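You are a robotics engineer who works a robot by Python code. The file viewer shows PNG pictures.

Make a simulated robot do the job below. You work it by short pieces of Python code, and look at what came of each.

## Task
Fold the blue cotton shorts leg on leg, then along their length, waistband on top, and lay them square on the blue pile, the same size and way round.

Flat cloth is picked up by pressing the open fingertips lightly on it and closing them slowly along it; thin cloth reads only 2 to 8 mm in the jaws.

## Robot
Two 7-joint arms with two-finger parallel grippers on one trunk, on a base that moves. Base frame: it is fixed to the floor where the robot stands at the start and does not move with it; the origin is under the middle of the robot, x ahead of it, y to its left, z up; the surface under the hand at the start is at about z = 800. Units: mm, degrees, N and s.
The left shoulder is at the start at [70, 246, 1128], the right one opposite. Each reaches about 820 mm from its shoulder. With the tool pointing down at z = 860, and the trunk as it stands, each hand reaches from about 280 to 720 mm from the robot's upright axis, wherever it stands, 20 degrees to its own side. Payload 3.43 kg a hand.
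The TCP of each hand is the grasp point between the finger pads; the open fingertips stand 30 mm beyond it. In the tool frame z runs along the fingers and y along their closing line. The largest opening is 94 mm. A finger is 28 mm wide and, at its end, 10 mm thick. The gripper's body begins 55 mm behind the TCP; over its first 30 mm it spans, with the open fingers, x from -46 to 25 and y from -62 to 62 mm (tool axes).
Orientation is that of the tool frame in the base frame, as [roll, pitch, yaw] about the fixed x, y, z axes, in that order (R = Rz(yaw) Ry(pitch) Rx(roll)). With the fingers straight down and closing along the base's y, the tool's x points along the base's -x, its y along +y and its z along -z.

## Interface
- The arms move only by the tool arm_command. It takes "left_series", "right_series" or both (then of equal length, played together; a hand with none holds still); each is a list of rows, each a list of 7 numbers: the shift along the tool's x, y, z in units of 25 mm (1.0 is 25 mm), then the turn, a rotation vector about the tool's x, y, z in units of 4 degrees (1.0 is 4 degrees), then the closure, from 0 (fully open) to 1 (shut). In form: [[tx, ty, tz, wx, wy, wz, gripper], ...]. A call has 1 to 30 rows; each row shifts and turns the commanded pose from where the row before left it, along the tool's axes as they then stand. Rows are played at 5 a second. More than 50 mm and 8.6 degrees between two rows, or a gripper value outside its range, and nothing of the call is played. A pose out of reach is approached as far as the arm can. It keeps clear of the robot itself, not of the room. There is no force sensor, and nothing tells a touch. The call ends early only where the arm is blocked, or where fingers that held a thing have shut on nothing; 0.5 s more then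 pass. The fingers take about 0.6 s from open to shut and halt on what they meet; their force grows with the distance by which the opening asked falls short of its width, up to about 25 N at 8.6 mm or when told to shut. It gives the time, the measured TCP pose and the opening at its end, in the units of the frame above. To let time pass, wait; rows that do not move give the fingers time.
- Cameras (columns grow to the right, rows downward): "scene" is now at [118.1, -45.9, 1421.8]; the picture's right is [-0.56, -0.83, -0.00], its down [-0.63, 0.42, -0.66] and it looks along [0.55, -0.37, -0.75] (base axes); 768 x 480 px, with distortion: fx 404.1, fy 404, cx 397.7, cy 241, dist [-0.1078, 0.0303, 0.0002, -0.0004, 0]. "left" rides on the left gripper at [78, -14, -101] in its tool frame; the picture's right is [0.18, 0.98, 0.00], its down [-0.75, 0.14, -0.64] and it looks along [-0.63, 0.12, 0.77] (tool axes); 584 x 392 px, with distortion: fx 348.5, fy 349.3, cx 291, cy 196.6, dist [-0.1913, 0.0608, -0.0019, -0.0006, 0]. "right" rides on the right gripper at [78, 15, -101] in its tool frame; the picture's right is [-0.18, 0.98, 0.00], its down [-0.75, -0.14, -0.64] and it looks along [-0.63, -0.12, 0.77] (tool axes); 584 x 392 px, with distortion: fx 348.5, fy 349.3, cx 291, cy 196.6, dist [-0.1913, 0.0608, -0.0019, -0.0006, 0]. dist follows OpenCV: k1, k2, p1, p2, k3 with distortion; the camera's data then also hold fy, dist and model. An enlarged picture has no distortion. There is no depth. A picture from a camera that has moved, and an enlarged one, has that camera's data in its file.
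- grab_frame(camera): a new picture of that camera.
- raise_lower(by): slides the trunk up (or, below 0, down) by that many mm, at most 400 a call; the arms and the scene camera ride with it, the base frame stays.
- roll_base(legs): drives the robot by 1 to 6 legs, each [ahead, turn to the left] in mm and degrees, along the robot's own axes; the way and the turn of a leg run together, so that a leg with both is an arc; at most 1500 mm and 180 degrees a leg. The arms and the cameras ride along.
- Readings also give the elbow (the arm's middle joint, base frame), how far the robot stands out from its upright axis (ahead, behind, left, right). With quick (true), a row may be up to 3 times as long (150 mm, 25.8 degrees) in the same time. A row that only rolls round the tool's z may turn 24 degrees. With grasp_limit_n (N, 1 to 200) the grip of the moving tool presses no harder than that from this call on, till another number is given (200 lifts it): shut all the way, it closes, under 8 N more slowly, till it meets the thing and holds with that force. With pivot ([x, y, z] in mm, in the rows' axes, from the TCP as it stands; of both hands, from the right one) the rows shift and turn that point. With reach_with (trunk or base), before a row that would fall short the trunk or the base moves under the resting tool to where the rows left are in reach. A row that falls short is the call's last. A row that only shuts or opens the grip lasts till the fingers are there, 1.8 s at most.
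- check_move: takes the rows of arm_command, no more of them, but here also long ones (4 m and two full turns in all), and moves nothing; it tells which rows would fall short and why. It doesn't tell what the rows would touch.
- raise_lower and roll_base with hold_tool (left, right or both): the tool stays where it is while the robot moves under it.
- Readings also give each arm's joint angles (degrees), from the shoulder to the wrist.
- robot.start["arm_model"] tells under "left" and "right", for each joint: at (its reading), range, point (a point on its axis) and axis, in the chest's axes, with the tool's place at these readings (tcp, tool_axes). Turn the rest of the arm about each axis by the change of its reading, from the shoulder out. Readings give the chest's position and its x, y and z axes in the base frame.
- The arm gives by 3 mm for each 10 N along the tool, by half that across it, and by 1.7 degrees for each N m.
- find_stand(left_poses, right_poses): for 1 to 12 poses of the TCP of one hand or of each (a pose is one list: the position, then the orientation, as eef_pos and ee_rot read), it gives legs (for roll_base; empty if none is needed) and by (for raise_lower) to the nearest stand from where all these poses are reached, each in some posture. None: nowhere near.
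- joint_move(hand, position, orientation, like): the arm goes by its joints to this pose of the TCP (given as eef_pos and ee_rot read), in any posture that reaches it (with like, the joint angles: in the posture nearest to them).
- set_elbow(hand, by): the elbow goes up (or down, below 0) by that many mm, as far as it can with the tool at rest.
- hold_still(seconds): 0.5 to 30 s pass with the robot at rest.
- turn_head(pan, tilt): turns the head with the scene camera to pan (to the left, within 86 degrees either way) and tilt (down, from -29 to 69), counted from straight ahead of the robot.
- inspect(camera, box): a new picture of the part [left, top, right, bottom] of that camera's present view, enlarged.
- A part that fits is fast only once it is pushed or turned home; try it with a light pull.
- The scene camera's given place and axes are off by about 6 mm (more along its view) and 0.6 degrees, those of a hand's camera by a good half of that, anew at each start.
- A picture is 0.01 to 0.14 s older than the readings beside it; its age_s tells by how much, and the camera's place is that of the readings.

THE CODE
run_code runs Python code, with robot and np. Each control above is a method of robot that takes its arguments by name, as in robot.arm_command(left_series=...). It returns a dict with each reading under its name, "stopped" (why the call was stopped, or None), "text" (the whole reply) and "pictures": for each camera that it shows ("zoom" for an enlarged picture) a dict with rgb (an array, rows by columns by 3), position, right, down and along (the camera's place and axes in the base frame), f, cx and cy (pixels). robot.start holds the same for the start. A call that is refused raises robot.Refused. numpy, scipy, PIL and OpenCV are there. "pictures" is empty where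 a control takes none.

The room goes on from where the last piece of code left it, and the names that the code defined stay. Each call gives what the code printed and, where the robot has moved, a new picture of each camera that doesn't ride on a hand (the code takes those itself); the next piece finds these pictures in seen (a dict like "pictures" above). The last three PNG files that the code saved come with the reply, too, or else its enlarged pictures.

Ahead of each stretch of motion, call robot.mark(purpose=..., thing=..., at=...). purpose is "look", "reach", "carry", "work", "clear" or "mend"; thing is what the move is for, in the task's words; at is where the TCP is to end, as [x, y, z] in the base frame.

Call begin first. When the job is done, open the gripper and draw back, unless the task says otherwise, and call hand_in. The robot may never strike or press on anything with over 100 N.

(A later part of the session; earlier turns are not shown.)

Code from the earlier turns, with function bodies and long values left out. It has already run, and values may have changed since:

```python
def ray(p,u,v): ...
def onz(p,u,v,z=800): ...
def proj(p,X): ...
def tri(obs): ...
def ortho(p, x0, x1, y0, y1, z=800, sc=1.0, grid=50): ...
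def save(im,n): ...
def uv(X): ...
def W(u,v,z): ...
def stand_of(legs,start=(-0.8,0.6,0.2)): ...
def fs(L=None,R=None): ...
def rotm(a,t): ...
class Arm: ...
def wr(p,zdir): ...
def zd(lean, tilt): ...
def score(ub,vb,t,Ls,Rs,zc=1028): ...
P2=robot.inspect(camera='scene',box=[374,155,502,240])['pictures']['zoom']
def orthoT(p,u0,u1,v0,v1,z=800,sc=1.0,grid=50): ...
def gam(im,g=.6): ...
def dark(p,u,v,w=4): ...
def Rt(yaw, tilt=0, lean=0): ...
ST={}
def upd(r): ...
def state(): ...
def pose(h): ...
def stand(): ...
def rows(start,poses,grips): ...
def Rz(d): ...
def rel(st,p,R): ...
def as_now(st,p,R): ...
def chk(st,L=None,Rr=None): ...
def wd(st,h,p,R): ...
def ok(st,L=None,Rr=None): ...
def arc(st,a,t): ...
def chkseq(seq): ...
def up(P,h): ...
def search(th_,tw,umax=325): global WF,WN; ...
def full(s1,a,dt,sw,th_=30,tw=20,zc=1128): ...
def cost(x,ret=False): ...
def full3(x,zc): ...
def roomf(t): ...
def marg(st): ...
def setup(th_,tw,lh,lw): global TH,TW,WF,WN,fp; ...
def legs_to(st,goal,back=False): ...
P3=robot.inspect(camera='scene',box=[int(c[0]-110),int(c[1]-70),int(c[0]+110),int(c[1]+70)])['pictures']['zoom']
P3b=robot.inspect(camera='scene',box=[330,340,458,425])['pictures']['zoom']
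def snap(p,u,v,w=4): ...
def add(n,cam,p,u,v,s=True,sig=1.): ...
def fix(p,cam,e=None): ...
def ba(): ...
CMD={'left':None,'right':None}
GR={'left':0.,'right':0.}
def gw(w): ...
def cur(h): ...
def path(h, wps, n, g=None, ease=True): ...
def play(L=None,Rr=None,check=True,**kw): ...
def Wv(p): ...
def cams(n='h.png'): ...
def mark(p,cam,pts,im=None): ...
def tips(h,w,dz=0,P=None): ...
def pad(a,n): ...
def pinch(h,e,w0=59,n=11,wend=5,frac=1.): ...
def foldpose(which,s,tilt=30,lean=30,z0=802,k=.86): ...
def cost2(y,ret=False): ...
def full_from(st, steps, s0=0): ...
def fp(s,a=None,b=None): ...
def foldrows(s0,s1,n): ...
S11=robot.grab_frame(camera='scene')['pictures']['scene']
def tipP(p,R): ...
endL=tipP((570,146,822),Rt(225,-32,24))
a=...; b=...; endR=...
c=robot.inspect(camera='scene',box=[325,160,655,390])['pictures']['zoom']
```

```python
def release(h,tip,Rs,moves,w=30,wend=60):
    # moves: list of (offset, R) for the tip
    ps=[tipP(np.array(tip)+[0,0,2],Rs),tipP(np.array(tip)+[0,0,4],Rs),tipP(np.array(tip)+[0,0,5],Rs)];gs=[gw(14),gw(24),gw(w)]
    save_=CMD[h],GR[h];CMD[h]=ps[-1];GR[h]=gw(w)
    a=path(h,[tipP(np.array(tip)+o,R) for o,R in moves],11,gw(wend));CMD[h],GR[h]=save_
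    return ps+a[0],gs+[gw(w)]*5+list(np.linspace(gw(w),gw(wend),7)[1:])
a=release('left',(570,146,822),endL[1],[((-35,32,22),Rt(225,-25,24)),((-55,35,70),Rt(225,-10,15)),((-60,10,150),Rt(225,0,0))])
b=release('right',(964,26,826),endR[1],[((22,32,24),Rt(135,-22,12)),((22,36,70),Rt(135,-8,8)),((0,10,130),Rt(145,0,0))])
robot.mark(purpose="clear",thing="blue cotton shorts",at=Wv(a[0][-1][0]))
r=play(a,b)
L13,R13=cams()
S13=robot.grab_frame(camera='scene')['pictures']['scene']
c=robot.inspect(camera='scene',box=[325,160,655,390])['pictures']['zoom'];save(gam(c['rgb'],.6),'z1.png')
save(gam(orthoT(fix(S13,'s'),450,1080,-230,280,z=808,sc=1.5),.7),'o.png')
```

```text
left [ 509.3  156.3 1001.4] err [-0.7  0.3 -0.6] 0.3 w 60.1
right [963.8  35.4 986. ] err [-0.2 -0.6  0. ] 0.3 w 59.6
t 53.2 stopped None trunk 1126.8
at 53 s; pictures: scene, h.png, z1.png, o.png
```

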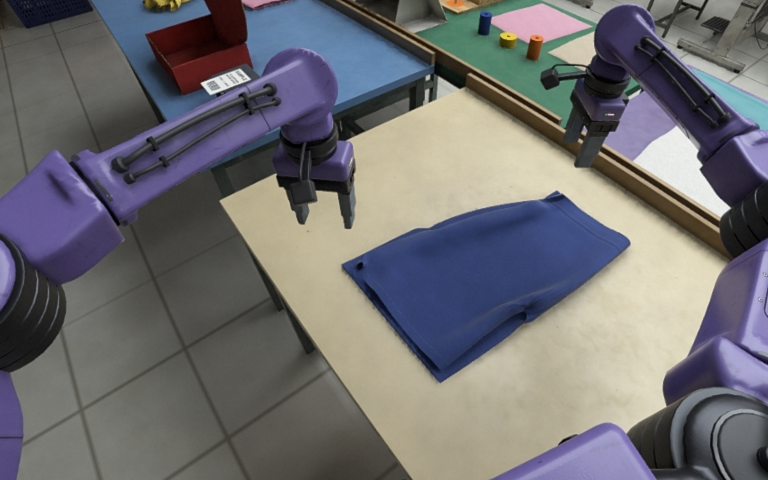

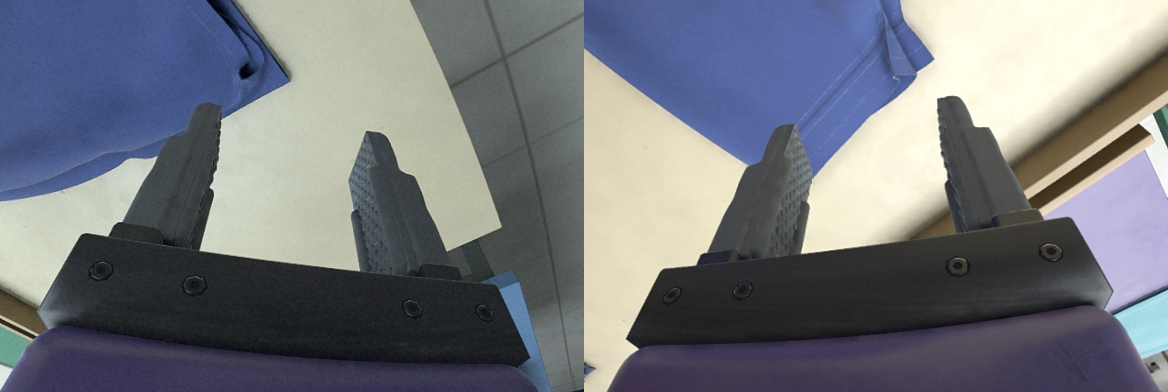

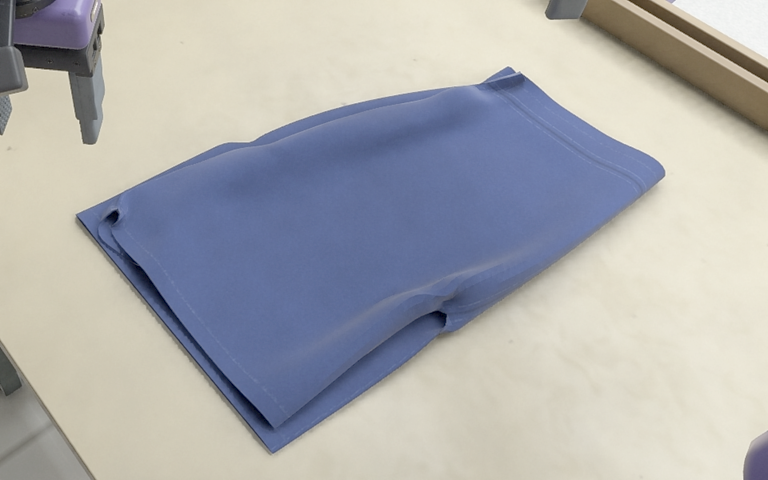

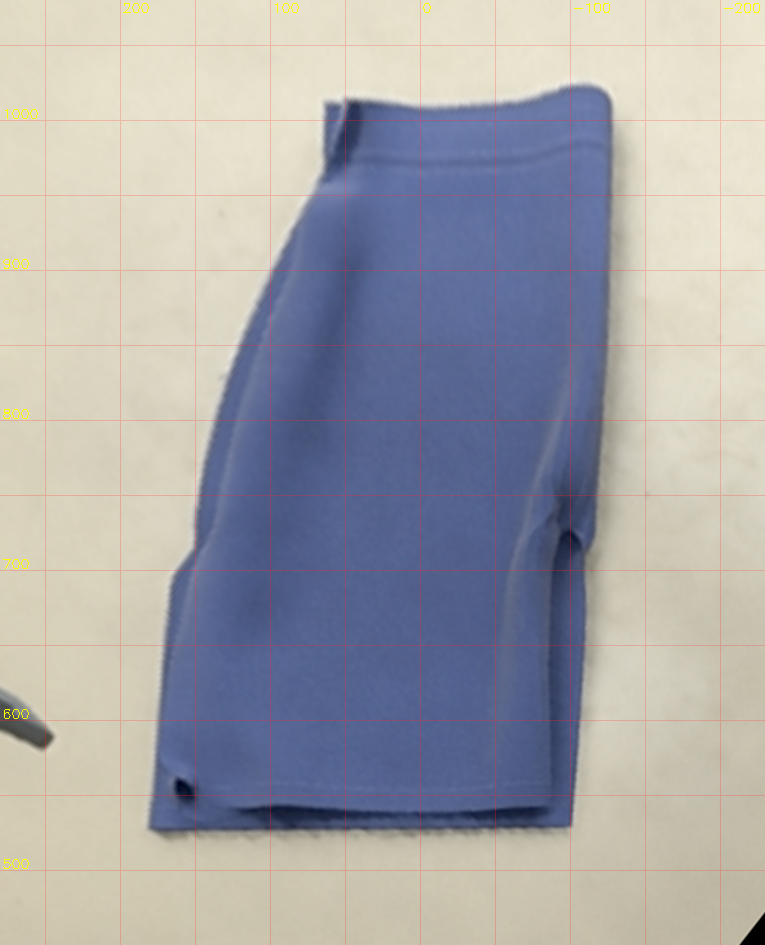

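```python
a=robot.inspect(camera='left',box=[170,0,320,130])['pictures']['zoom'];b=robot.inspect(camera='right',box=[240,0,390,130])['pictures']['zoom']
save(np.hstack([gam(a['rgb'],.55),gam(b['rgb'],.55)]),'h.png')
c=robot.inspect(camera='scene',box=[330,235,410,300])['pictures']['zoom'];d=robot.inspect(camera='scene',box=[510,175,640,265])['pictures']['zoom']
save(np.hstack([gam(c['rgb'],.55),gam(d['rgb'],.55)]),'z1.png')
c=robot.inspect(camera='scene',box=[430,270,570,390])['pictures']['zoom'];save(gam(c['rgb'],.55),'z2.png')
```

```text
at 53 s; pictures: h.png, z1.png, z2.png
```

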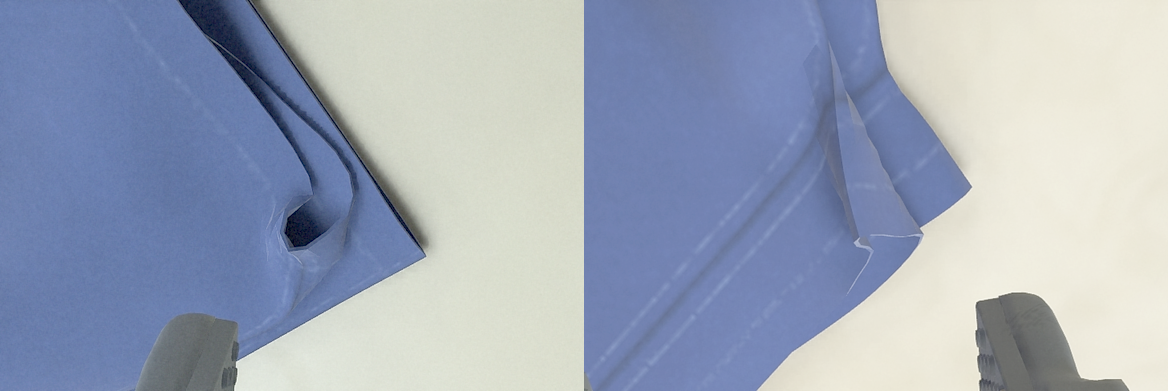

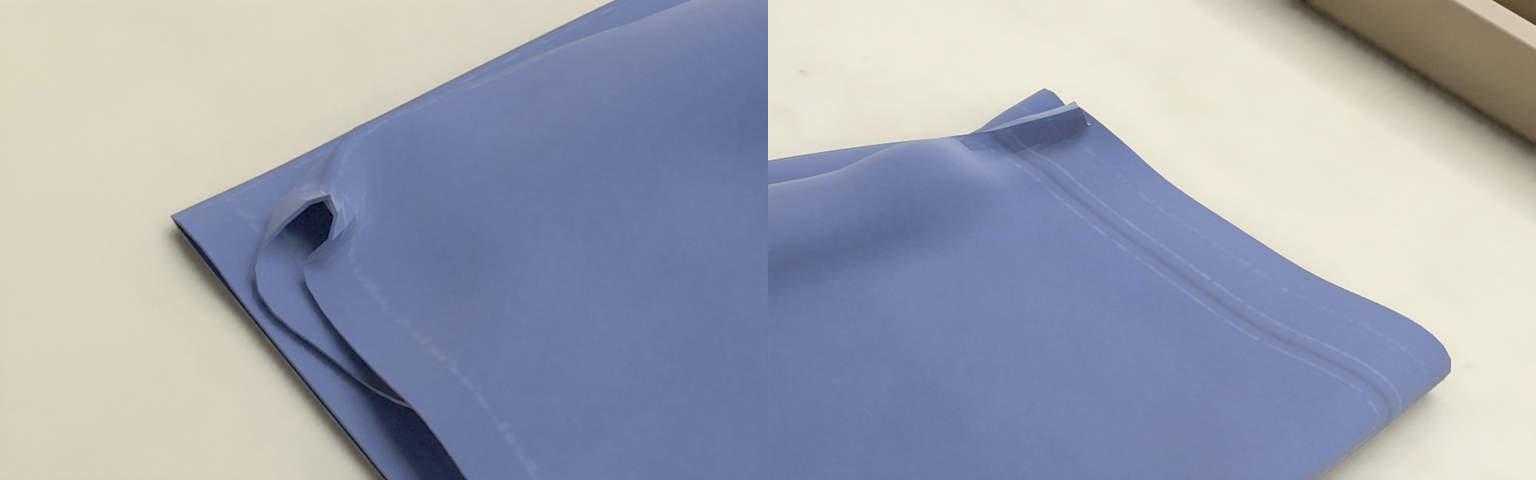

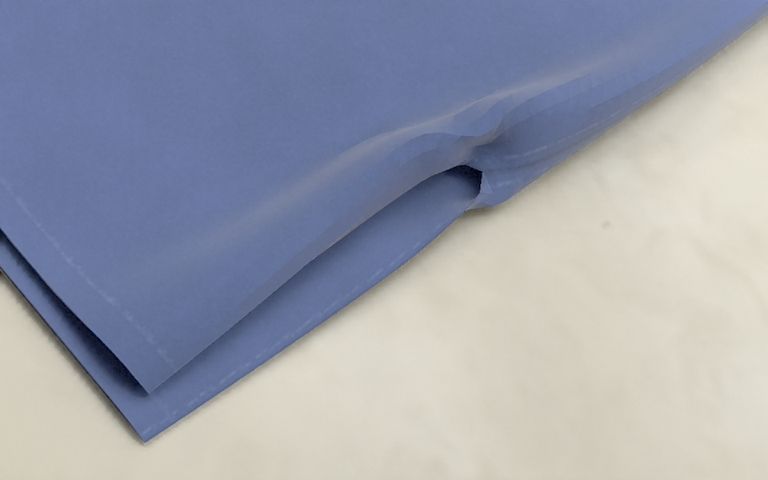

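```python
PP={}
for n,a,b in (('waist outer',(113,250),(167,256)),('fold far',(313,44),(425,9)),('fold near',(678,188),(715,243)),('hem top',(74,153),(179,118)),('hem 2',(68,140),(181,97))):
    X,e=tri([(fix(P2,'s'),*a),(fix(P3,'s'),*b)]);print(n,uv(X),e);PP[n]=uv(X)
X,e=tri([(fix(P2,'s'),389,392),(fix(P3b,'s'),452,381)]);print('waist near',uv(X),e)
X,e=tri([(fix(P2,'s'),367,446),(fix(P3b,'s'),424,427)]);print('waist near bottom',uv(X),e)
X,e=tri([(fix(P2,'s'),404,417),(fix(P3b,'s'),480,403)]);print('waist near mid',uv(X),e)
s0=(*ST['robot x, y, heading'],)
seen_=set()
for u in (1050,1100,1130):
  for v in (-250,-100,50,200):
    r_=robot.find_stand(right_poses=[list(W(u,v,830))+[180,0,180]],left_poses=[list(W(250,v+200,830))+[180,0,230]])
    if r_['legs'] is not None: print(u,v,stand_of(r_['legs'],s0),r_['by'])
for vl,vr,sp in ((38,-80,0),(38,-80,6),(38,-95,0)):
  for ub in (345,):
    st=(ub,-25,0,1128)
    l=tipP((983,vl,802),Rt(90,-sp));r_=tipP((983,vr,802),Rt(270,sp))
    print(vl,vr,sp,chkseq([(st,up((l[0]+[-100,80,0],l[1]),150),up((r_[0]+[-100,-80,0],r_[1]),150)),(st,up(l,60),up(r_,60)),(st,l,r_)])[:330])
```

```text
waist outer [ 853.7 -839.1  839. ] [np.float64(0.3), np.float64(0.3)]
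fold far [  937.3 -1104.2   843.7] [np.float64(0.2), np.float64(0.2)]
fold near [  666.8 -1102.4   843.7] [np.float64(0.6), np.float64(0.6)]
hem top [ 951.8 -906.4  836.7] [np.float64(0.3), np.float64(0.3)]
hem 2 [ 970.8 -919.5  833.8] [np.float64(0.7), np.float64(0.7)]
waist near [ 660.3 -836.6  836.8] [np.float64(0.5), np.float64(0.5)]
waist near bottom [ 669.5 -833.4  801.6] [np.float64(0.8), np.float64(0.8)]
waist near mid [ 657.5 -846.1  818.7] [np.float64(0.9), np.float64(0.9)]
1050 -250 (array([ 292.4, -336.7]), np.float64(74.7)) 0.0
1050 -100 (array([ 292.4, -336.7]), np.float64(74.7)) -100.0
1050 50 (array([279.6, -99.9]), np.float64(74.7)) -100.0
1050 200 (array([299.4, -27.6]), np.float64(74.7)) -100.0
1100 -250 (array([ 292.4, -336.7]), np.float64(74.7)) 0.0
1100 -100 (array([ 259.5, -172.3]), np.float64(74.7)) -100.0
1100 50 (array([279.6, -99.9]), np.float64(74.7)) -100.0
1100 200 (array([299.4, -27.6]), np.float64(74.7)) -100.0
38 -80 0 right hand would fall short: row 1, 2, 3 (row 1: the arm would meet the robot's body; short by 209.0 mm and 81.0 degrees; no clear posture reaches the last pose from here; it does with the base 200.0 mm ahead and 0.0 to the left; with reach_with the robot looks for a place from which the rows are in reach)
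38 -80 6 right hand would fall short: row 1, 2, 3 (row 1: joint 7 at its end (1 is at the shoulder); short by 208.0 mm and 81.0 degrees; the last pose is in reach with the trunk moved by -250.0 mm; with reach_with the robot looks for a place from which the rows are in reach)
38 -95 0 right hand would fall short: row 1, 2, 3 (row 1: the arm would meet the robot's body; short by 199.0 mm and 80.0 degrees; the last pose is in reach with the trunk moved by -250.0 mm; with reach_with the robot looks for a place from which the rows are in reach)
at 53 s; pictures: scene
```

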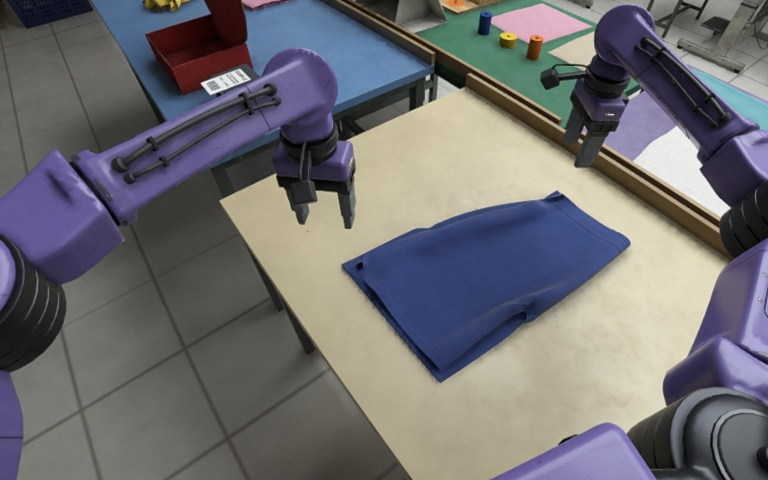

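```python
lg=[[-110,0],[0,15.3],[332,0],[138,-90]]
st=tuple(stand())
for l in lg: st=arc(st,*l);print(np.round(st))
robot.mark(purpose="reach",thing="blue cotton shorts, waistband (stand for the second fold)",at=Wv((880,-105,1000)))
r=upd(robot.roll_base(legs=lg));print(r['stopped'],r['clock'],stand());CMD['left']=CMD['right']=None
r=upd(robot.turn_head(pan=0,tilt=56))
print(r['left_joint angles'],r['right_joint angles'],pose('left')[0],pose('right')[0])
S14=robot.grab_frame(camera='scene')['pictures']['scene']
L14,R14=cams()
```

```text
[ 261. -442.   75. 1127.]
[ 261. -442.   90. 1127.]
[ 261. -110.   90. 1127.]
[ 349.  -22.    0. 1127.]
None 61.0 [ 3.46129756e+02 -1.82636780e+01  9.54097004e-01  1.12680000e+03]
[106.1, -3.9, 77.5, 59.8, -36.1, -105.1, 64.8] [90.1, 67.6, 98.7, 64.6, -52.2, -121.3, 148.0] [ 879.86215786  -91.2059382  1001.4       ] [ 891.9145    -561.1718317  985.9      ]
at 62 s; pictures: scene, h.png
```

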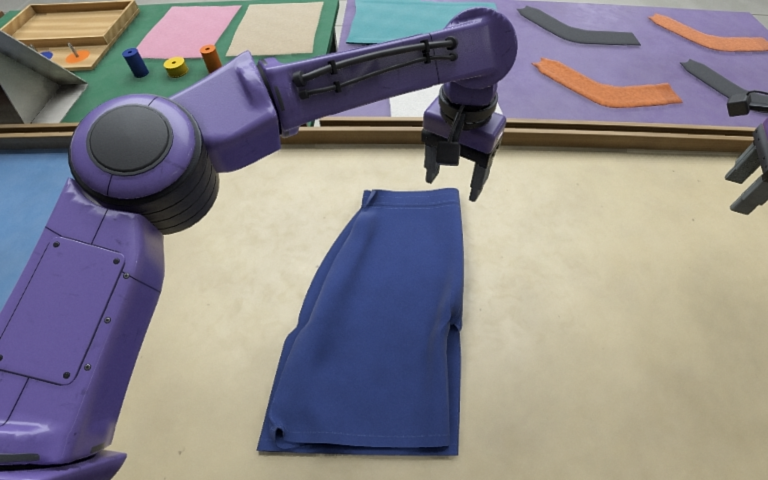

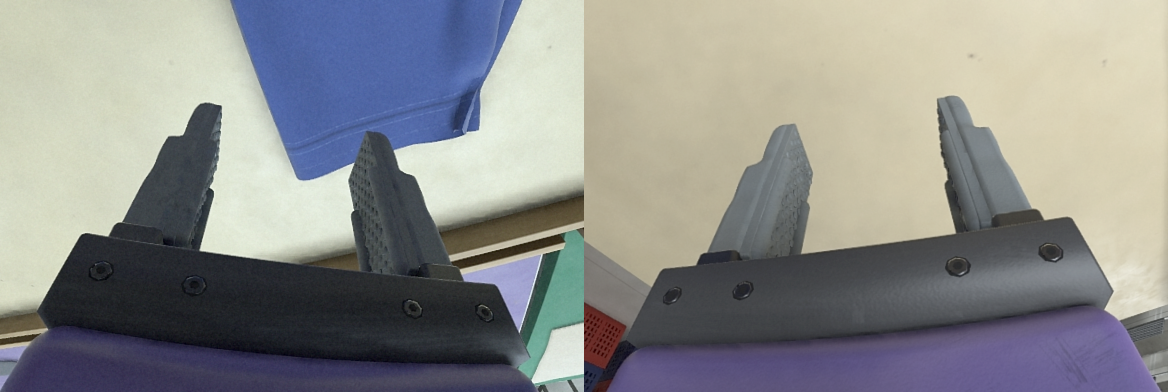

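```python
save(gam(orthoT(fix(S14,'s'),450,1080,-230,280,z=806,sc=1.5),.7),'o.png')
c=robot.inspect(camera='scene',box=[345,165,475,245])['pictures']['zoom'];save(gam(c['rgb'],.6),'z1.png')
for n,o in (('base corner',[(fix(R13,'r'),349,62),(fix(L14,'l'),480,130),(fix(S14,'s'),363,191)]),('top corner',[(fix(R13,'r'),333,75),(fix(L14,'l'),464,136)]),('loop',[(fix(L14,'l'),299,178),(fix(S14,'s'),456,189),(fix(S13,'s'),629,240)])):
    X,e=tri(o);print(n,uv(X),e)
st=tuple(stand());print(st)
for vl,vr,sp in ((38,-80,0),(38,-80,6),(38,-92,0),(38,-92,5)):
    l=tipP((983,vl,802),Rt(90,-sp));r_=tipP((983,vr,802),Rt(270,sp))
    print(vl,vr,sp,chkseq([(st,(np.array([900,40,960.]),Rt(120)),(np.array([900,-350,960.]),Rt(170))),(st,up(l,60),up(r_,60)),(st,l,r_)])[:330])
```

```text
base corner [1009.    63.2  809.7] [np.float64(0.3), np.float64(1.7), np.float64(1.8)]
top corner [1008.    46.   814.5] [np.float64(1.6), np.float64(1.6)]
loop [1001.1 -122.9  826.5] [np.float64(0.6), np.float64(0.9), np.float64(0.5)]
(np.float64(346.14721582827207), np.float64(-18.579423412356395), np.float64(0.9722018140074168), np.float64(1126.8))
38 -80 0 every row is in reach
38 -80 6 every row is in reach
38 -92 0 every row is in reach
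38 -92 5 every row is in reach
at 62 s; pictures: scene, o.png, z1.png
```

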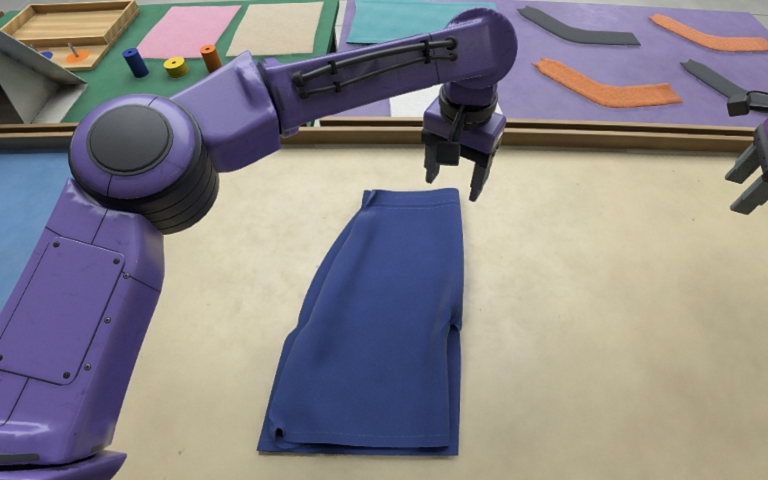

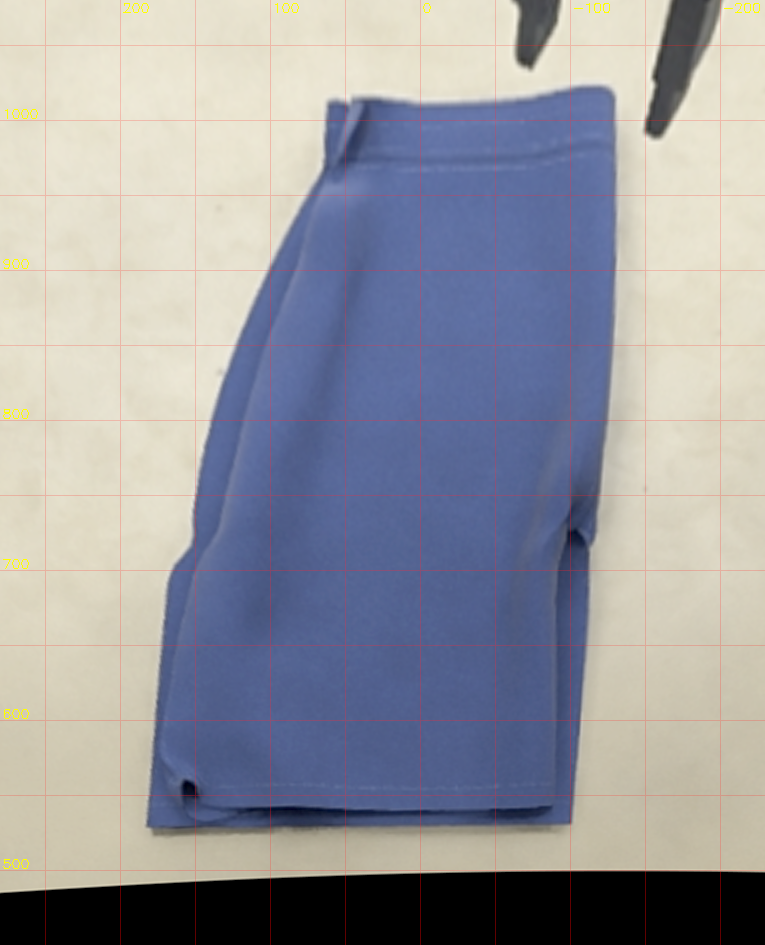

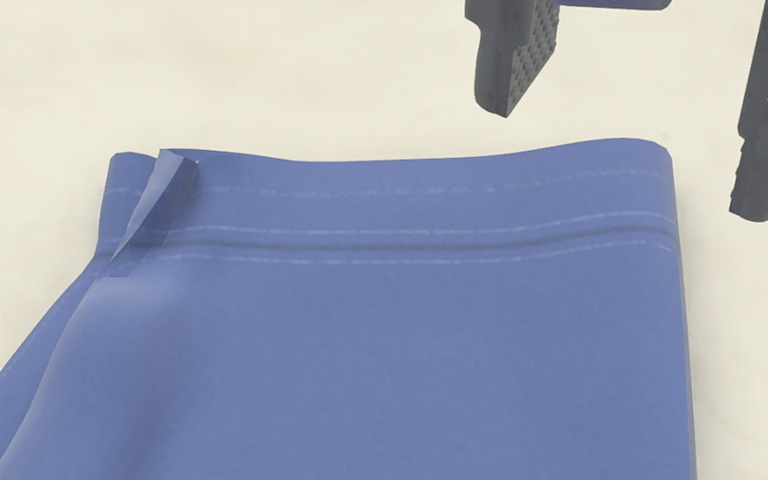

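```python
def f2(s,h,tilt=42,lean0=-4.5):
    # s 0..1 ; fingertip path of second fold
    v={'left':VL,'right':VR}[h]
    u=np.interp(s,SS,UU_);z=np.interp(s,SS,ZZ_);ln=np.interp(s,[0,.1,.75,1],[lean0,lean0,tilt-6,tilt])
    return tipP((u,v,z),Rt(90 if h=='left' else 270,0,ln))
VL,VR=20,-92
for du in (0,30):
  s_=(st[0]+du,st[1],st[2],st[3])
  for ln in (-4.5,-3):
    l=tipP((985,VL,802),Rt(90,0,ln));r_=tipP((985,VR,802),Rt(270,0,ln))
    print(du,ln,chkseq([(s_,(np.array([900,40,960.]),Rt(120)),(np.array([900,-350,960.]),Rt(170))),(s_,up(l,40),up(r_,40)),(s_,l,r_)])[:330])
for ub in (170,140,110):
    s_=(ub,st[1],st[2],st[3])
    l=tipP((512,VL,835),Rt(90,0,42));r_=tipP((512,VR,835),Rt(270,0,42))
    print(ub,chkseq([(s_,(np.array([700,40,960.]),Rt(120)),(np.array([700,-350,960.]),Rt(170))),(s_,tipP((640,VL,960),Rt(90,0,25)),tipP((640,VR,960),Rt(270,0,25))),(s_,l,r_),(s_,tipP((455,VL,860),Rt(90,0,35)),tipP((455,VR,860),Rt(270,0,35)))])[:330])
```

```text
0 -4.5 left hand would fall short: row 2, 3 (row 2: the arm is stretched; short by 3.0 mm and 1.0 degrees; the last pose is in reach with the trunk moved by -50.0 mm; with reach_with the robot looks for a place from which the rows are in reach)
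0 -3 left hand would fall short: row 3 (row 3: the arm is stretched; short by 9.0 mm and 0.0 degrees; the last pose is in reach with the trunk moved by -50.0 mm; with reach_with the robot looks for a place from which the rows are in reach)
30 -4.5 every row is in reach
30 -3 every row is in reach
170 left hand would fall short: row 4 (row 4: the arm would meet the robot's body; short by 37.0 mm and 5.0 degrees; the last pose is in reach with the trunk moved by -250.0 mm; with reach_with the robot looks for a place from which the rows are in reach)
right hand would fall short: row 3, 4 (row 3: joint 4 at its end (1 is at the 
140 right hand would fall short: row 4 (row 4: joint 4 at its end (1 is at the shoulder); short by 48.0 mm and 6.0 degrees; the last pose is in reach with the trunk moved by 100.0 mm; with reach_with the robot looks for a place from which the rows are in reach)
110 right hand would fall short: row 4 (row 4: joint 4 at its end (1 is at the shoulder); short by 21.0 mm and 2.0 degrees; the last pose is in reach with the trunk moved by 50.0 mm; with reach_with the robot looks for a place from which the rows are in reach)
at 62 s; pictures: scene
```

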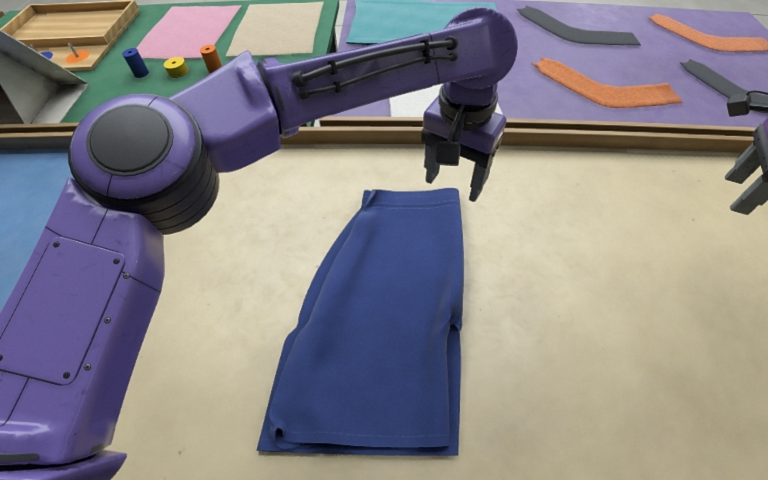

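```python
LN=-4.5
hl=tipP((985,VL,850),Rt(90,0,LN));hr=tipP((984,VR,850),Rt(270,0,LN))
robot.mark(purpose="reach",thing="blue cotton shorts, waistband",at=Wv(hl[0]))
r=upd(robot.roll_base(legs=[[32,0]]));print(r['stopped'],stand());CMD['left']=CMD['right']=None
a=path('left',[(np.array([945,40,965.]),Rt(110)),up(hl,35),hl],26,gw(54))
b=path('right',[(np.array([930,-300,960.]),Rt(180)),(np.array([975,-130,925.]),Rt(255,0,-2)),hr],26,gw(54))
print(max(np.linalg.norm(x[3:6]) for x in rows(cur('right'),*b))*4)
```

```text
None [ 3.76065618e+02 -1.78118213e+01  8.87041061e-01  1.12680000e+03]
9.608018590559904
at 64 s; pictures: scene
```

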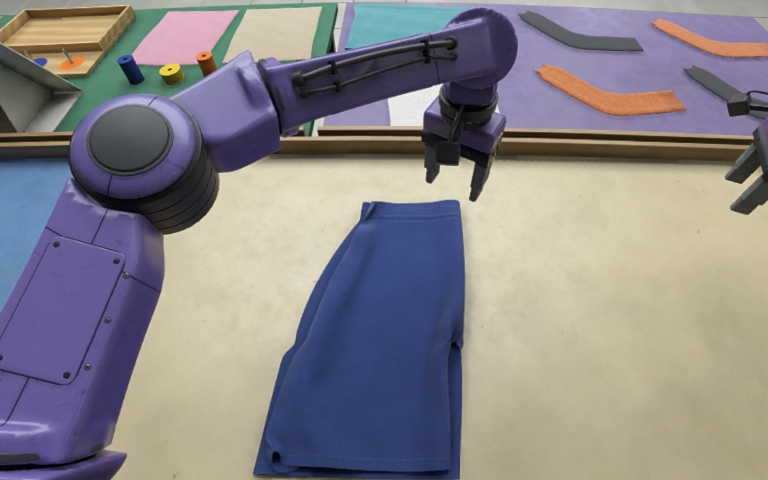

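```python
a=path('left',[(np.array([945,40,965.]),Rt(110)),up(hl,35),hl],30,gw(54))
b=path('right',[(np.array([930,-300,960.]),Rt(180)),(np.array([975,-130,925.]),Rt(255,0,-2)),hr],30,gw(54))
print(max(np.linalg.norm(x[3:6]) for x in rows(cur('right'),*b))*4)
r=play(a,b)
L15,R15=cams()
save(np.hstack([mark(L15,'l',tips('left',54,-47)),mark(R15,'r',tips('right',54,-47))]),'h.png')
```

```text
8.329785916091756
left [988.6  20.1 879.1] err [ 1.3  0.1 -0.8] 0.3 w 54.2
right [987.2 -92.  879.9] err [ 0.8  0.  -0. ] 0.1 w 53.6
t 71.2 stopped None trunk 1126.7
at 71 s; pictures: scene, h.png
```

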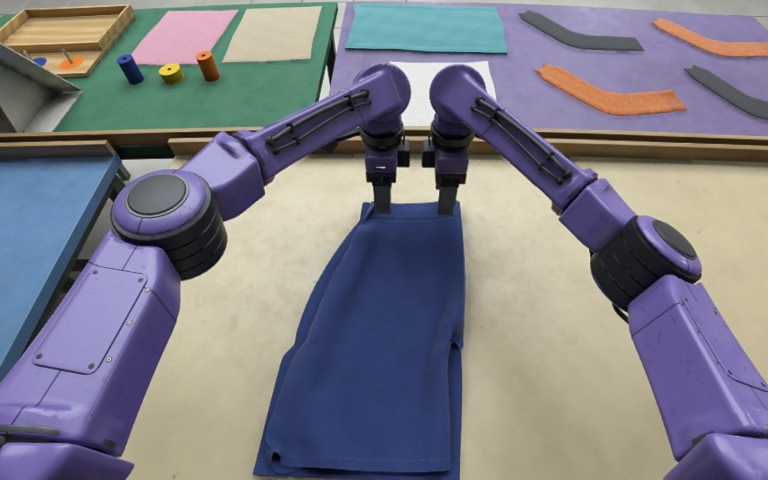

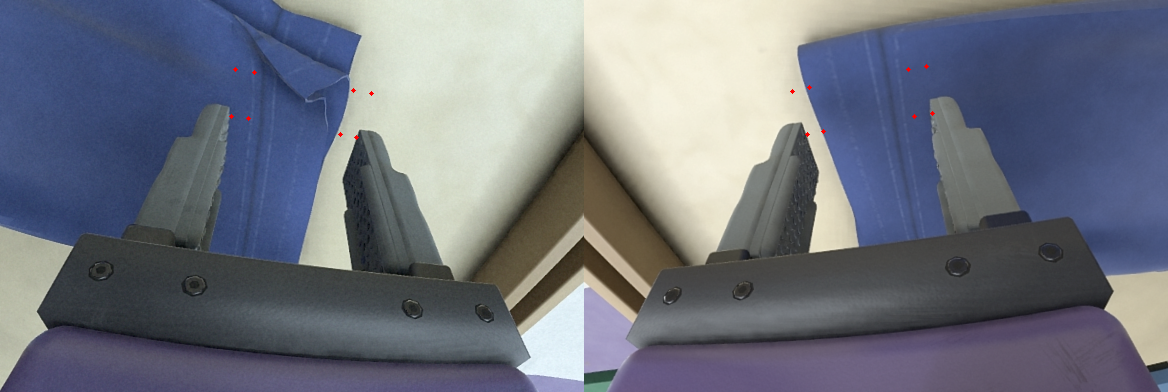

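```python
hl=tipP((985,VL,801.3),Rt(90,0,LN));hr=tipP((984,VR,801.3),Rt(270,0,LN))
r=play(path('left',[hl],7),path('right',[hr],7))
L16,R16=cams()
```

```text
left [988.3  19.9 833.3] err [ 0.9 -0.1  2.1] 0.2 w 54.0
right [986.8 -91.6 833.8] err [0.4 0.4 2.6] 0.1 w 53.5
t 73.0 stopped None trunk 1127.1
at 73 s; pictures: scene, h.png
```

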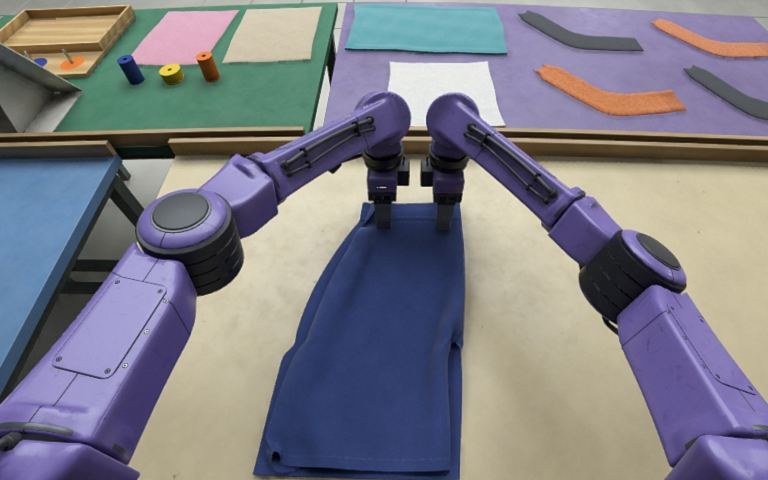

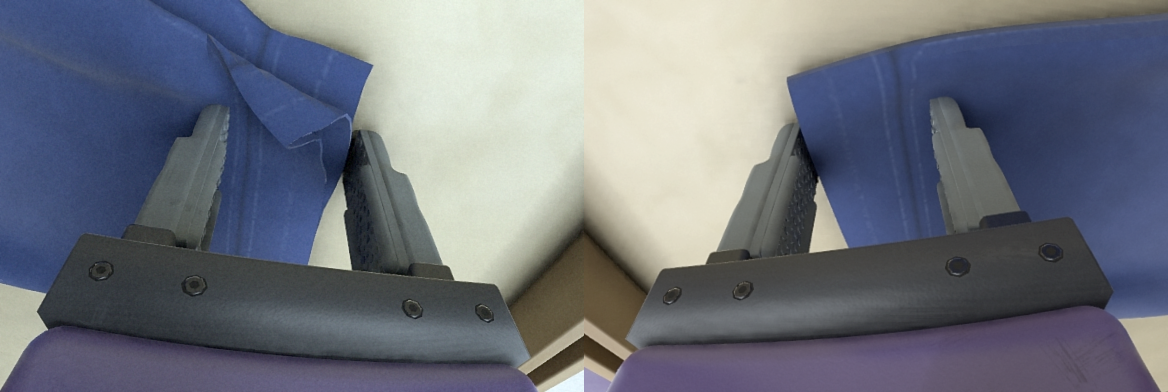

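```python
def scoop(h,out,w0,ln0,ln1,yaw,n=10,wend=7,dz=0):
    p,R=cur(h);yo=R[:,1]*np.sign(R[:,1]@out);piv=p+30*R[:,2]-yo*w0/2
    ps=[];ws=np.linspace(w0,wend,n+1)
    for k in range(1,n+1):
        R2=Rt(yaw,0,ln0+(ln1-ln0)*k/n);yo=R2[:,1]*np.sign(R2[:,1]@out)
        ps.append((piv+yo*ws[k]/2-30*R2[:,2]+[0,0,dz*k/n],R2))
    ps+=[ps[-1]]*4
    return ps,[GR[h]]+[gw(w) for w in ws[1:-1]]+[1]*4
out=np.array([1.,0,0])
robot.mark(purpose="work",thing="blue cotton shorts, pinch the waistband",at=Wv((965,VL,832)))
r=play(scoop('left',out,54,LN,-8.5,90),scoop('right',out,54,LN,-8.5,270),grasp_limit_n=15)
a=robot.inspect(camera='left',box=[190,0,400,200])['pictures']['zoom'];b=robot.inspect(camera='right',box=[170,0,380,200])['pictures']['zoom']
save(np.hstack([gam(a['rgb'],.55),gam(b['rgb'],.55)]),'h.png')
c=robot.inspect(camera='scene',box=[345,180,475,260])['pictures']['zoom'];save(gam(c['rgb'],.6),'z1.png')
```

```text
left [966.9  19.4 835.9] err [ 0.9 -0.6  3.3] 0.3 w 13.0
right [965.  -90.4 837.6] err [0.1 1.6 5. ] 0.3 w 7.4
t 76.6 stopped None trunk 1126.9
at 77 s; pictures: scene, h.png, z1.png
```

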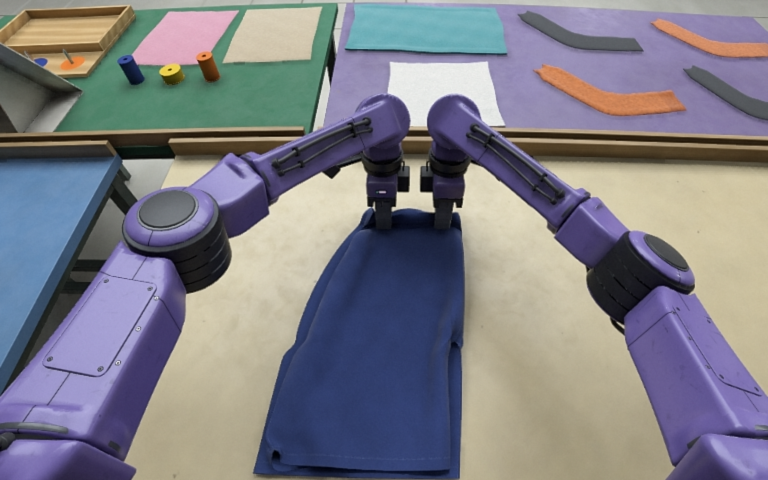

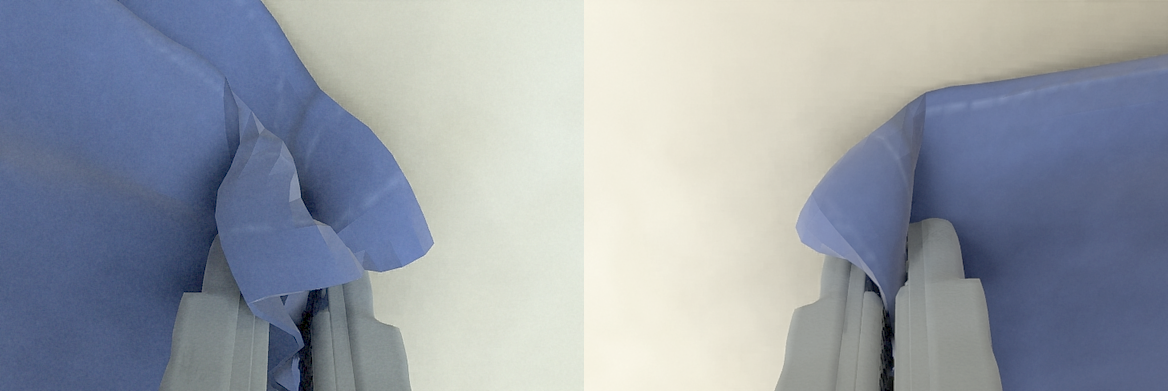

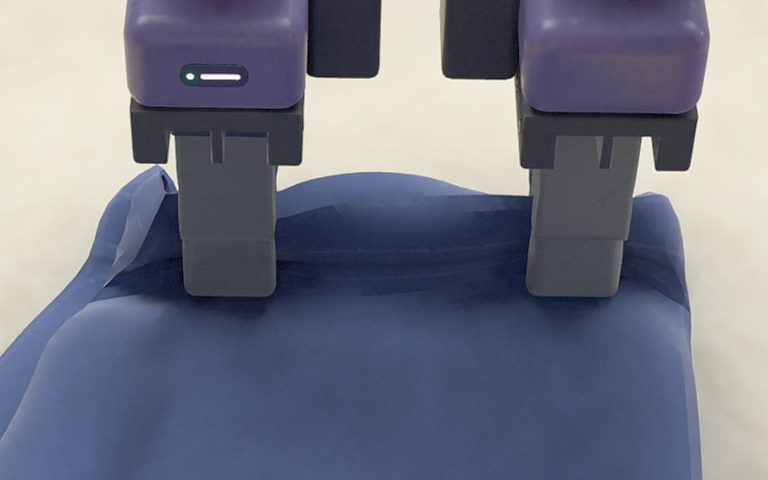

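```python
def both(u,z,ln): return tipP((u,VL,z),Rt(90,0,ln)),tipP((u,VR+1,z),Rt(270,0,ln))
wp=[both(950,835,-6),both(918,885,3),both(868,922,15)]
robot.mark(purpose="work",thing="blue cotton shorts, fold along their length",at=Wv(wp[-1][0][0]))
r=play(path('left',[w[0] for w in wp],9,1),path('right',[w[1] for w in wp],9,1))
L17,R17=cams()
c=robot.inspect(camera='scene',box=[270,160,530,340])['pictures']['zoom'];save(gam(c['rgb'],.6),'z1.png')
```

```text
left [861.7  19.7 949.7] err [ 1.4 -0.3 -1.3] 0.1 w 8.8
right [861.8 -90.5 951.3] err [1.6 0.5 0.3] 0.4 w 7.0
t 79.0 stopped None trunk 1126.3
at 79 s; pictures: scene, h.png, z1.png
```

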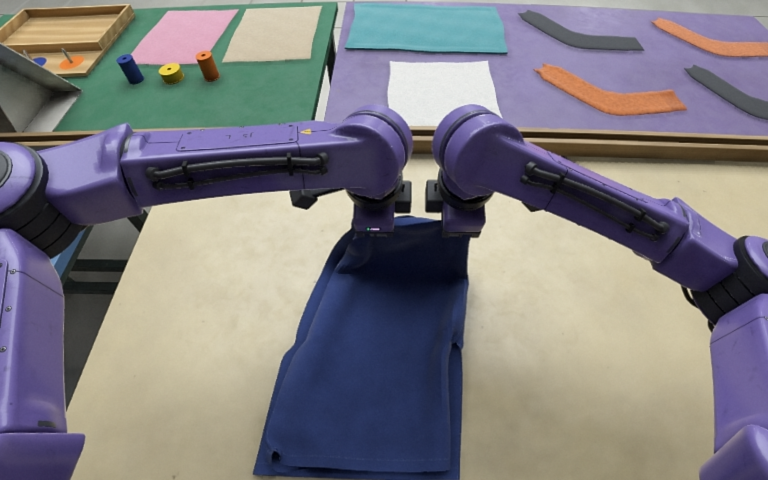

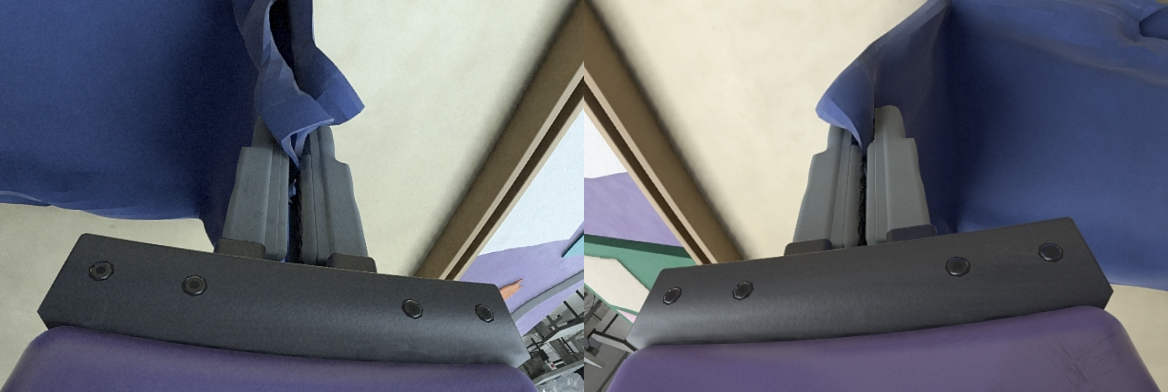

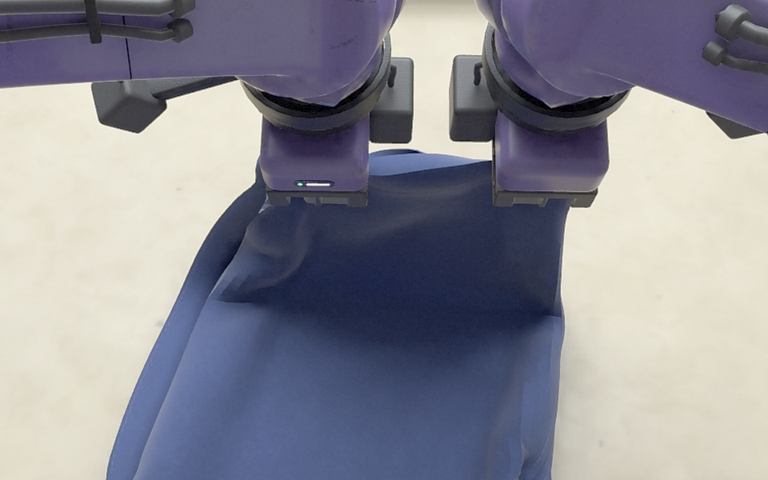

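```python
robot.mark(purpose="work",thing="blue cotton shorts, fold along their length",at=Wv((592,VL,950)))
r=upd(robot.roll_base(legs=[[-270,0]]));print(r['stopped'],r['clock'],stand(),r['left_gripper_width'],r['right_gripper_width']);CMD['left']=CMD['right']=None
print(pose('left')[0],pose('right')[0])
L18,R18=cams()
S18=robot.grab_frame(camera='scene')['pictures']['scene']
c=robot.inspect(camera='scene',box=[260,130,540,340])['pictures']['zoom'];save(gam(c['rgb'],.6),'z1.png')
```

```text
None 81.3 [ 1.07626910e+02 -2.19191303e+01  8.68937788e-01  1.12630000e+03] 8.8 7.0
[591.94269754  15.28178112 950.3       ] [591.81610149 -94.68723258 952.2       ]
at 82 s; pictures: scene, h.png, z1.png
```

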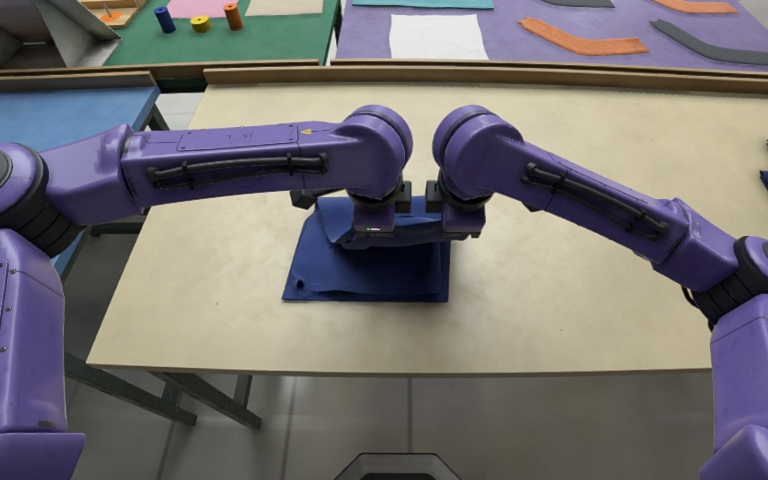

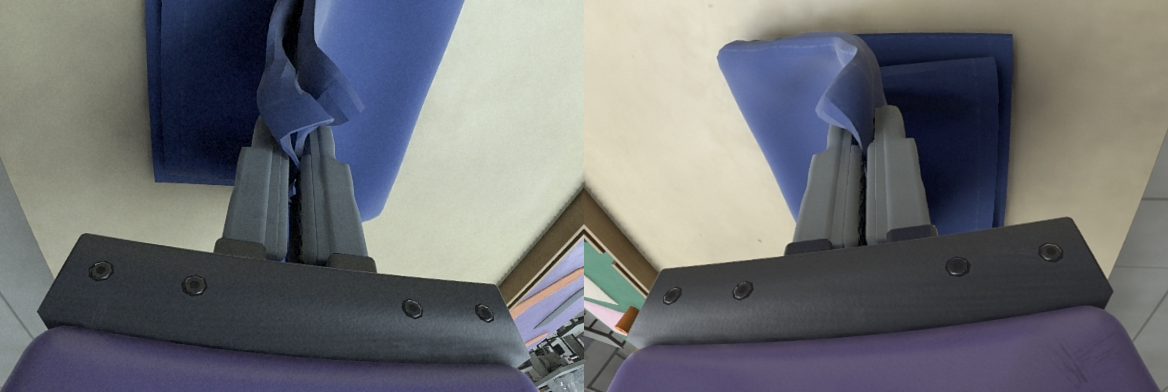

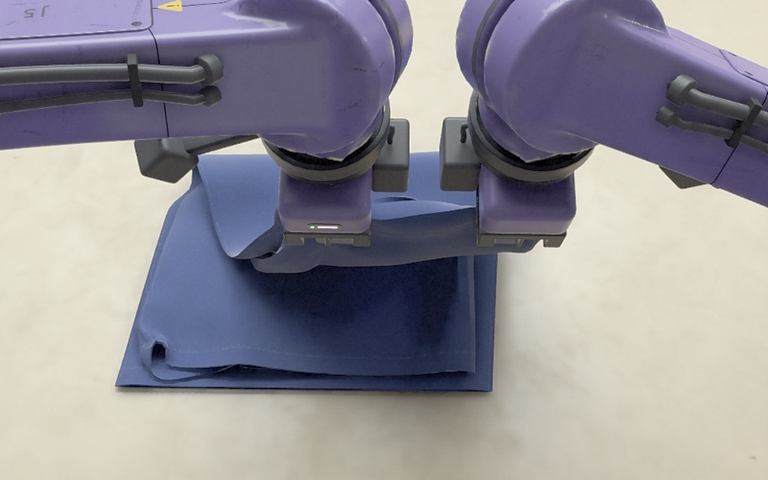

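```python
for z in (815,825):
  print(z,'scene',[uv(onz(fix(S18,'s'),*q,z)) for q in ((320,197),(345,197),(418,196))])
  print('  R',[uv(onz(fix(R18,'r'),*q,z)) for q in ((134,52),(175,140),(208,210))])
  print('  L',[uv(onz(fix(L18,'l'),*q,z)) for q in ((462,3),(420,120),(380,212))])
print('hem',uv(onz(fix(S18,'s'),282,300,804)),uv(onz(fix(S18,'s'),448,302,803)))
```

```text
815 scene [array([747.5, 141.4, 815. ]), array([748.2,  91.8, 815. ]), array([753.4, -51.9, 815. ])]
  R [array([ 754.7, -118.3,  815. ]), array([750.9, -33. , 815. ]), array([748.7,  56.1, 815. ])]
  L [array([750.4,  80.5, 815. ]), array([756.5, -20.4, 815. ]), array([ 758.2, -132.5,  815. ])]
825 scene [array([739. , 138.7, 825. ]), array([739.7,  90. , 825. ]), array([744.8, -51.4, 825. ])]
  R [array([ 745.8, -120.8,  825. ]), array([742.2, -39.1, 825. ]), array([740.1,  46.1, 825. ])]
  L [array([741.7,  81.2, 825. ]), array([747.5, -15.3, 825. ]), array([ 749.2, -122.5,  825. ])]
hem [528.  180.8 804. ] [ 530.9 -101.2  803. ]
at 82 s; pictures: none, as the robot has not moved
```

```python
VL,VR=19,-92
wp=[both(555,878,28),both(512,828,40)]
robot.mark(purpose="work",thing="blue cotton shorts, fold along their length",at=Wv(wp[-1][0][0]))
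r=play(path('left',[w[0] for w in wp],9,1),path('right',[w[1] for w in wp],9,1))
L19,R19=cams()
S19=robot.grab_frame(camera='scene')['pictures']['scene']
c=robot.inspect(camera='scene',box=[250,180,510,360])['pictures']['zoom'];save(gam(c['rgb'],.6),'z1.png')
```

```text
left [493.6  19.2 850.7] err [ 0.9  0.2 -0.3] 0.4 w 8.8
right [493.3 -91.  849.9] err [ 0.6  0.  -1.1] 0.1 w 7.0
t 84.8 stopped None trunk 1126.9
at 85 s; pictures: scene, h.png, z1.png
```

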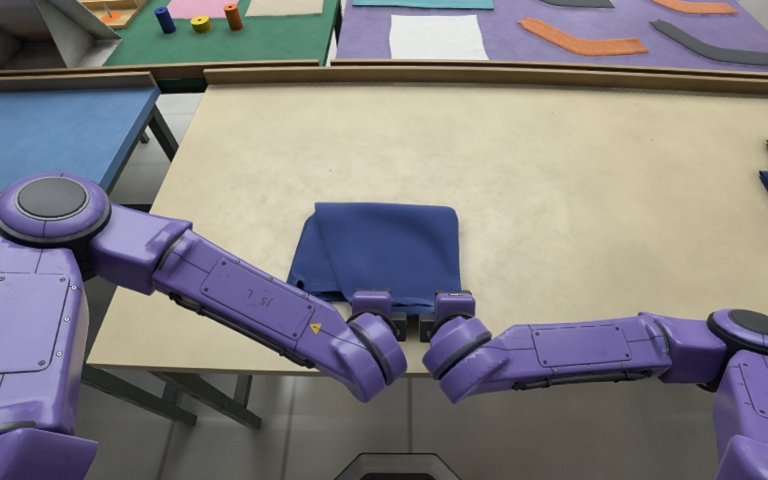

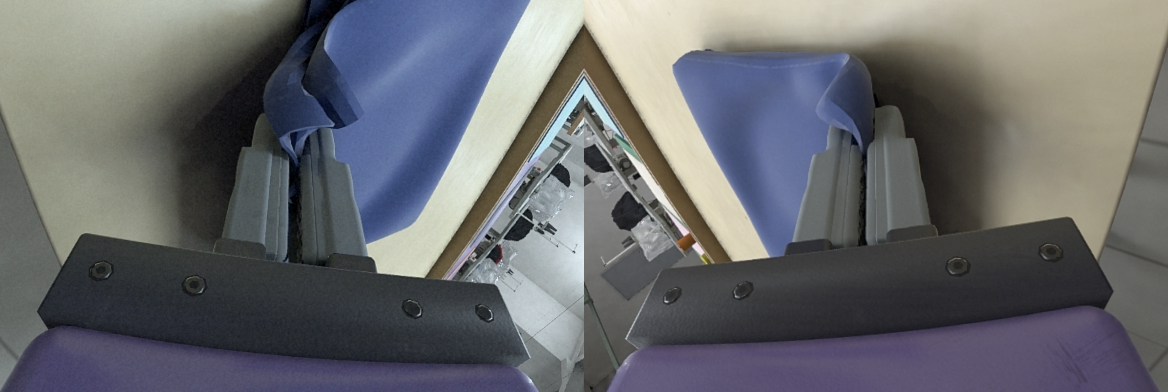

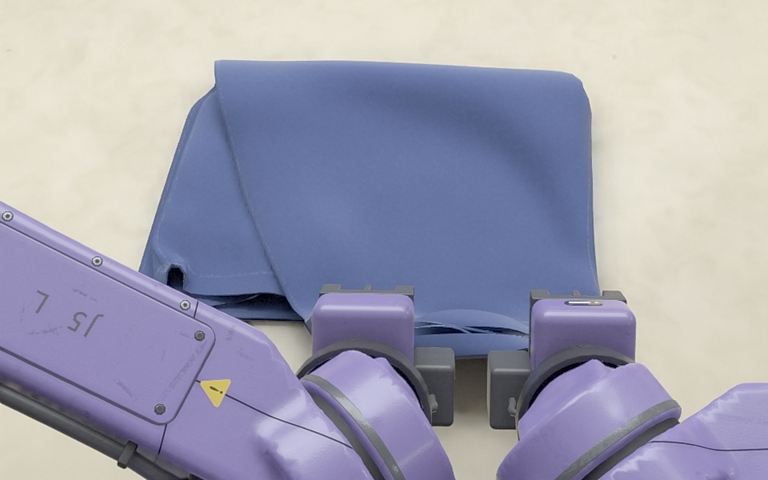

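```python
for z in (815,825):
  print(z,'scene',[uv(onz(fix(S19,'s'),*q,z)) for q in ((316,202),(380,203),(450,207))])
  print('  R',[uv(onz(fix(R19,'r'),*q,z)) for q in ((89,70),(130,160),(182,252))])
  print('  L',[uv(onz(fix(L19,'l'),*q,z)) for q in ((526,3),(465,122),(415,220))])
print('corner',[ (uv(X),e) for X,e in [tri([(fix(S19,'s'),455,209),(fix(R19,'r'),90,64),(fix(L19,'l'),414,222)])]])
save(gam(orthoT(fix(S19,'s'),420,800,-200,240,z=820,sc=2),.7),'o.png')
```

```text
815 scene [array([735., 148., 815.]), array([734.5,  22.3, 815. ]), array([ 727.3, -113.7,  815. ])]
  R [array([ 766.6, -105.3,  815. ]), array([782.9,   3.7, 815. ]), array([781.3, 160.4, 815. ])]
  L [array([770.3,  97.6, 815. ]), array([760.9, -19.2, 815. ]), array([ 765.7, -157.1,  815. ])]
825 scene [array([726.8, 145.2, 825. ]), array([726.3,  21.6, 825. ]), array([ 719.2, -112.2,  825. ])]
  R [array([ 732.2, -111.7,  825. ]), array([746.9, -13.2, 825. ]), array([745.5, 128.2, 825. ])]
  L [array([736.4,  97.7, 825. ]), array([727.9,  -7.9, 825. ]), array([ 732.2, -132.5,  825. ])]
corner [(array([ 710.4, -120. ,  830.1]), [np.float64(0.6), np.float64(1.6), np.float64(1.5)])]
at 85 s; pictures: o.png
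```

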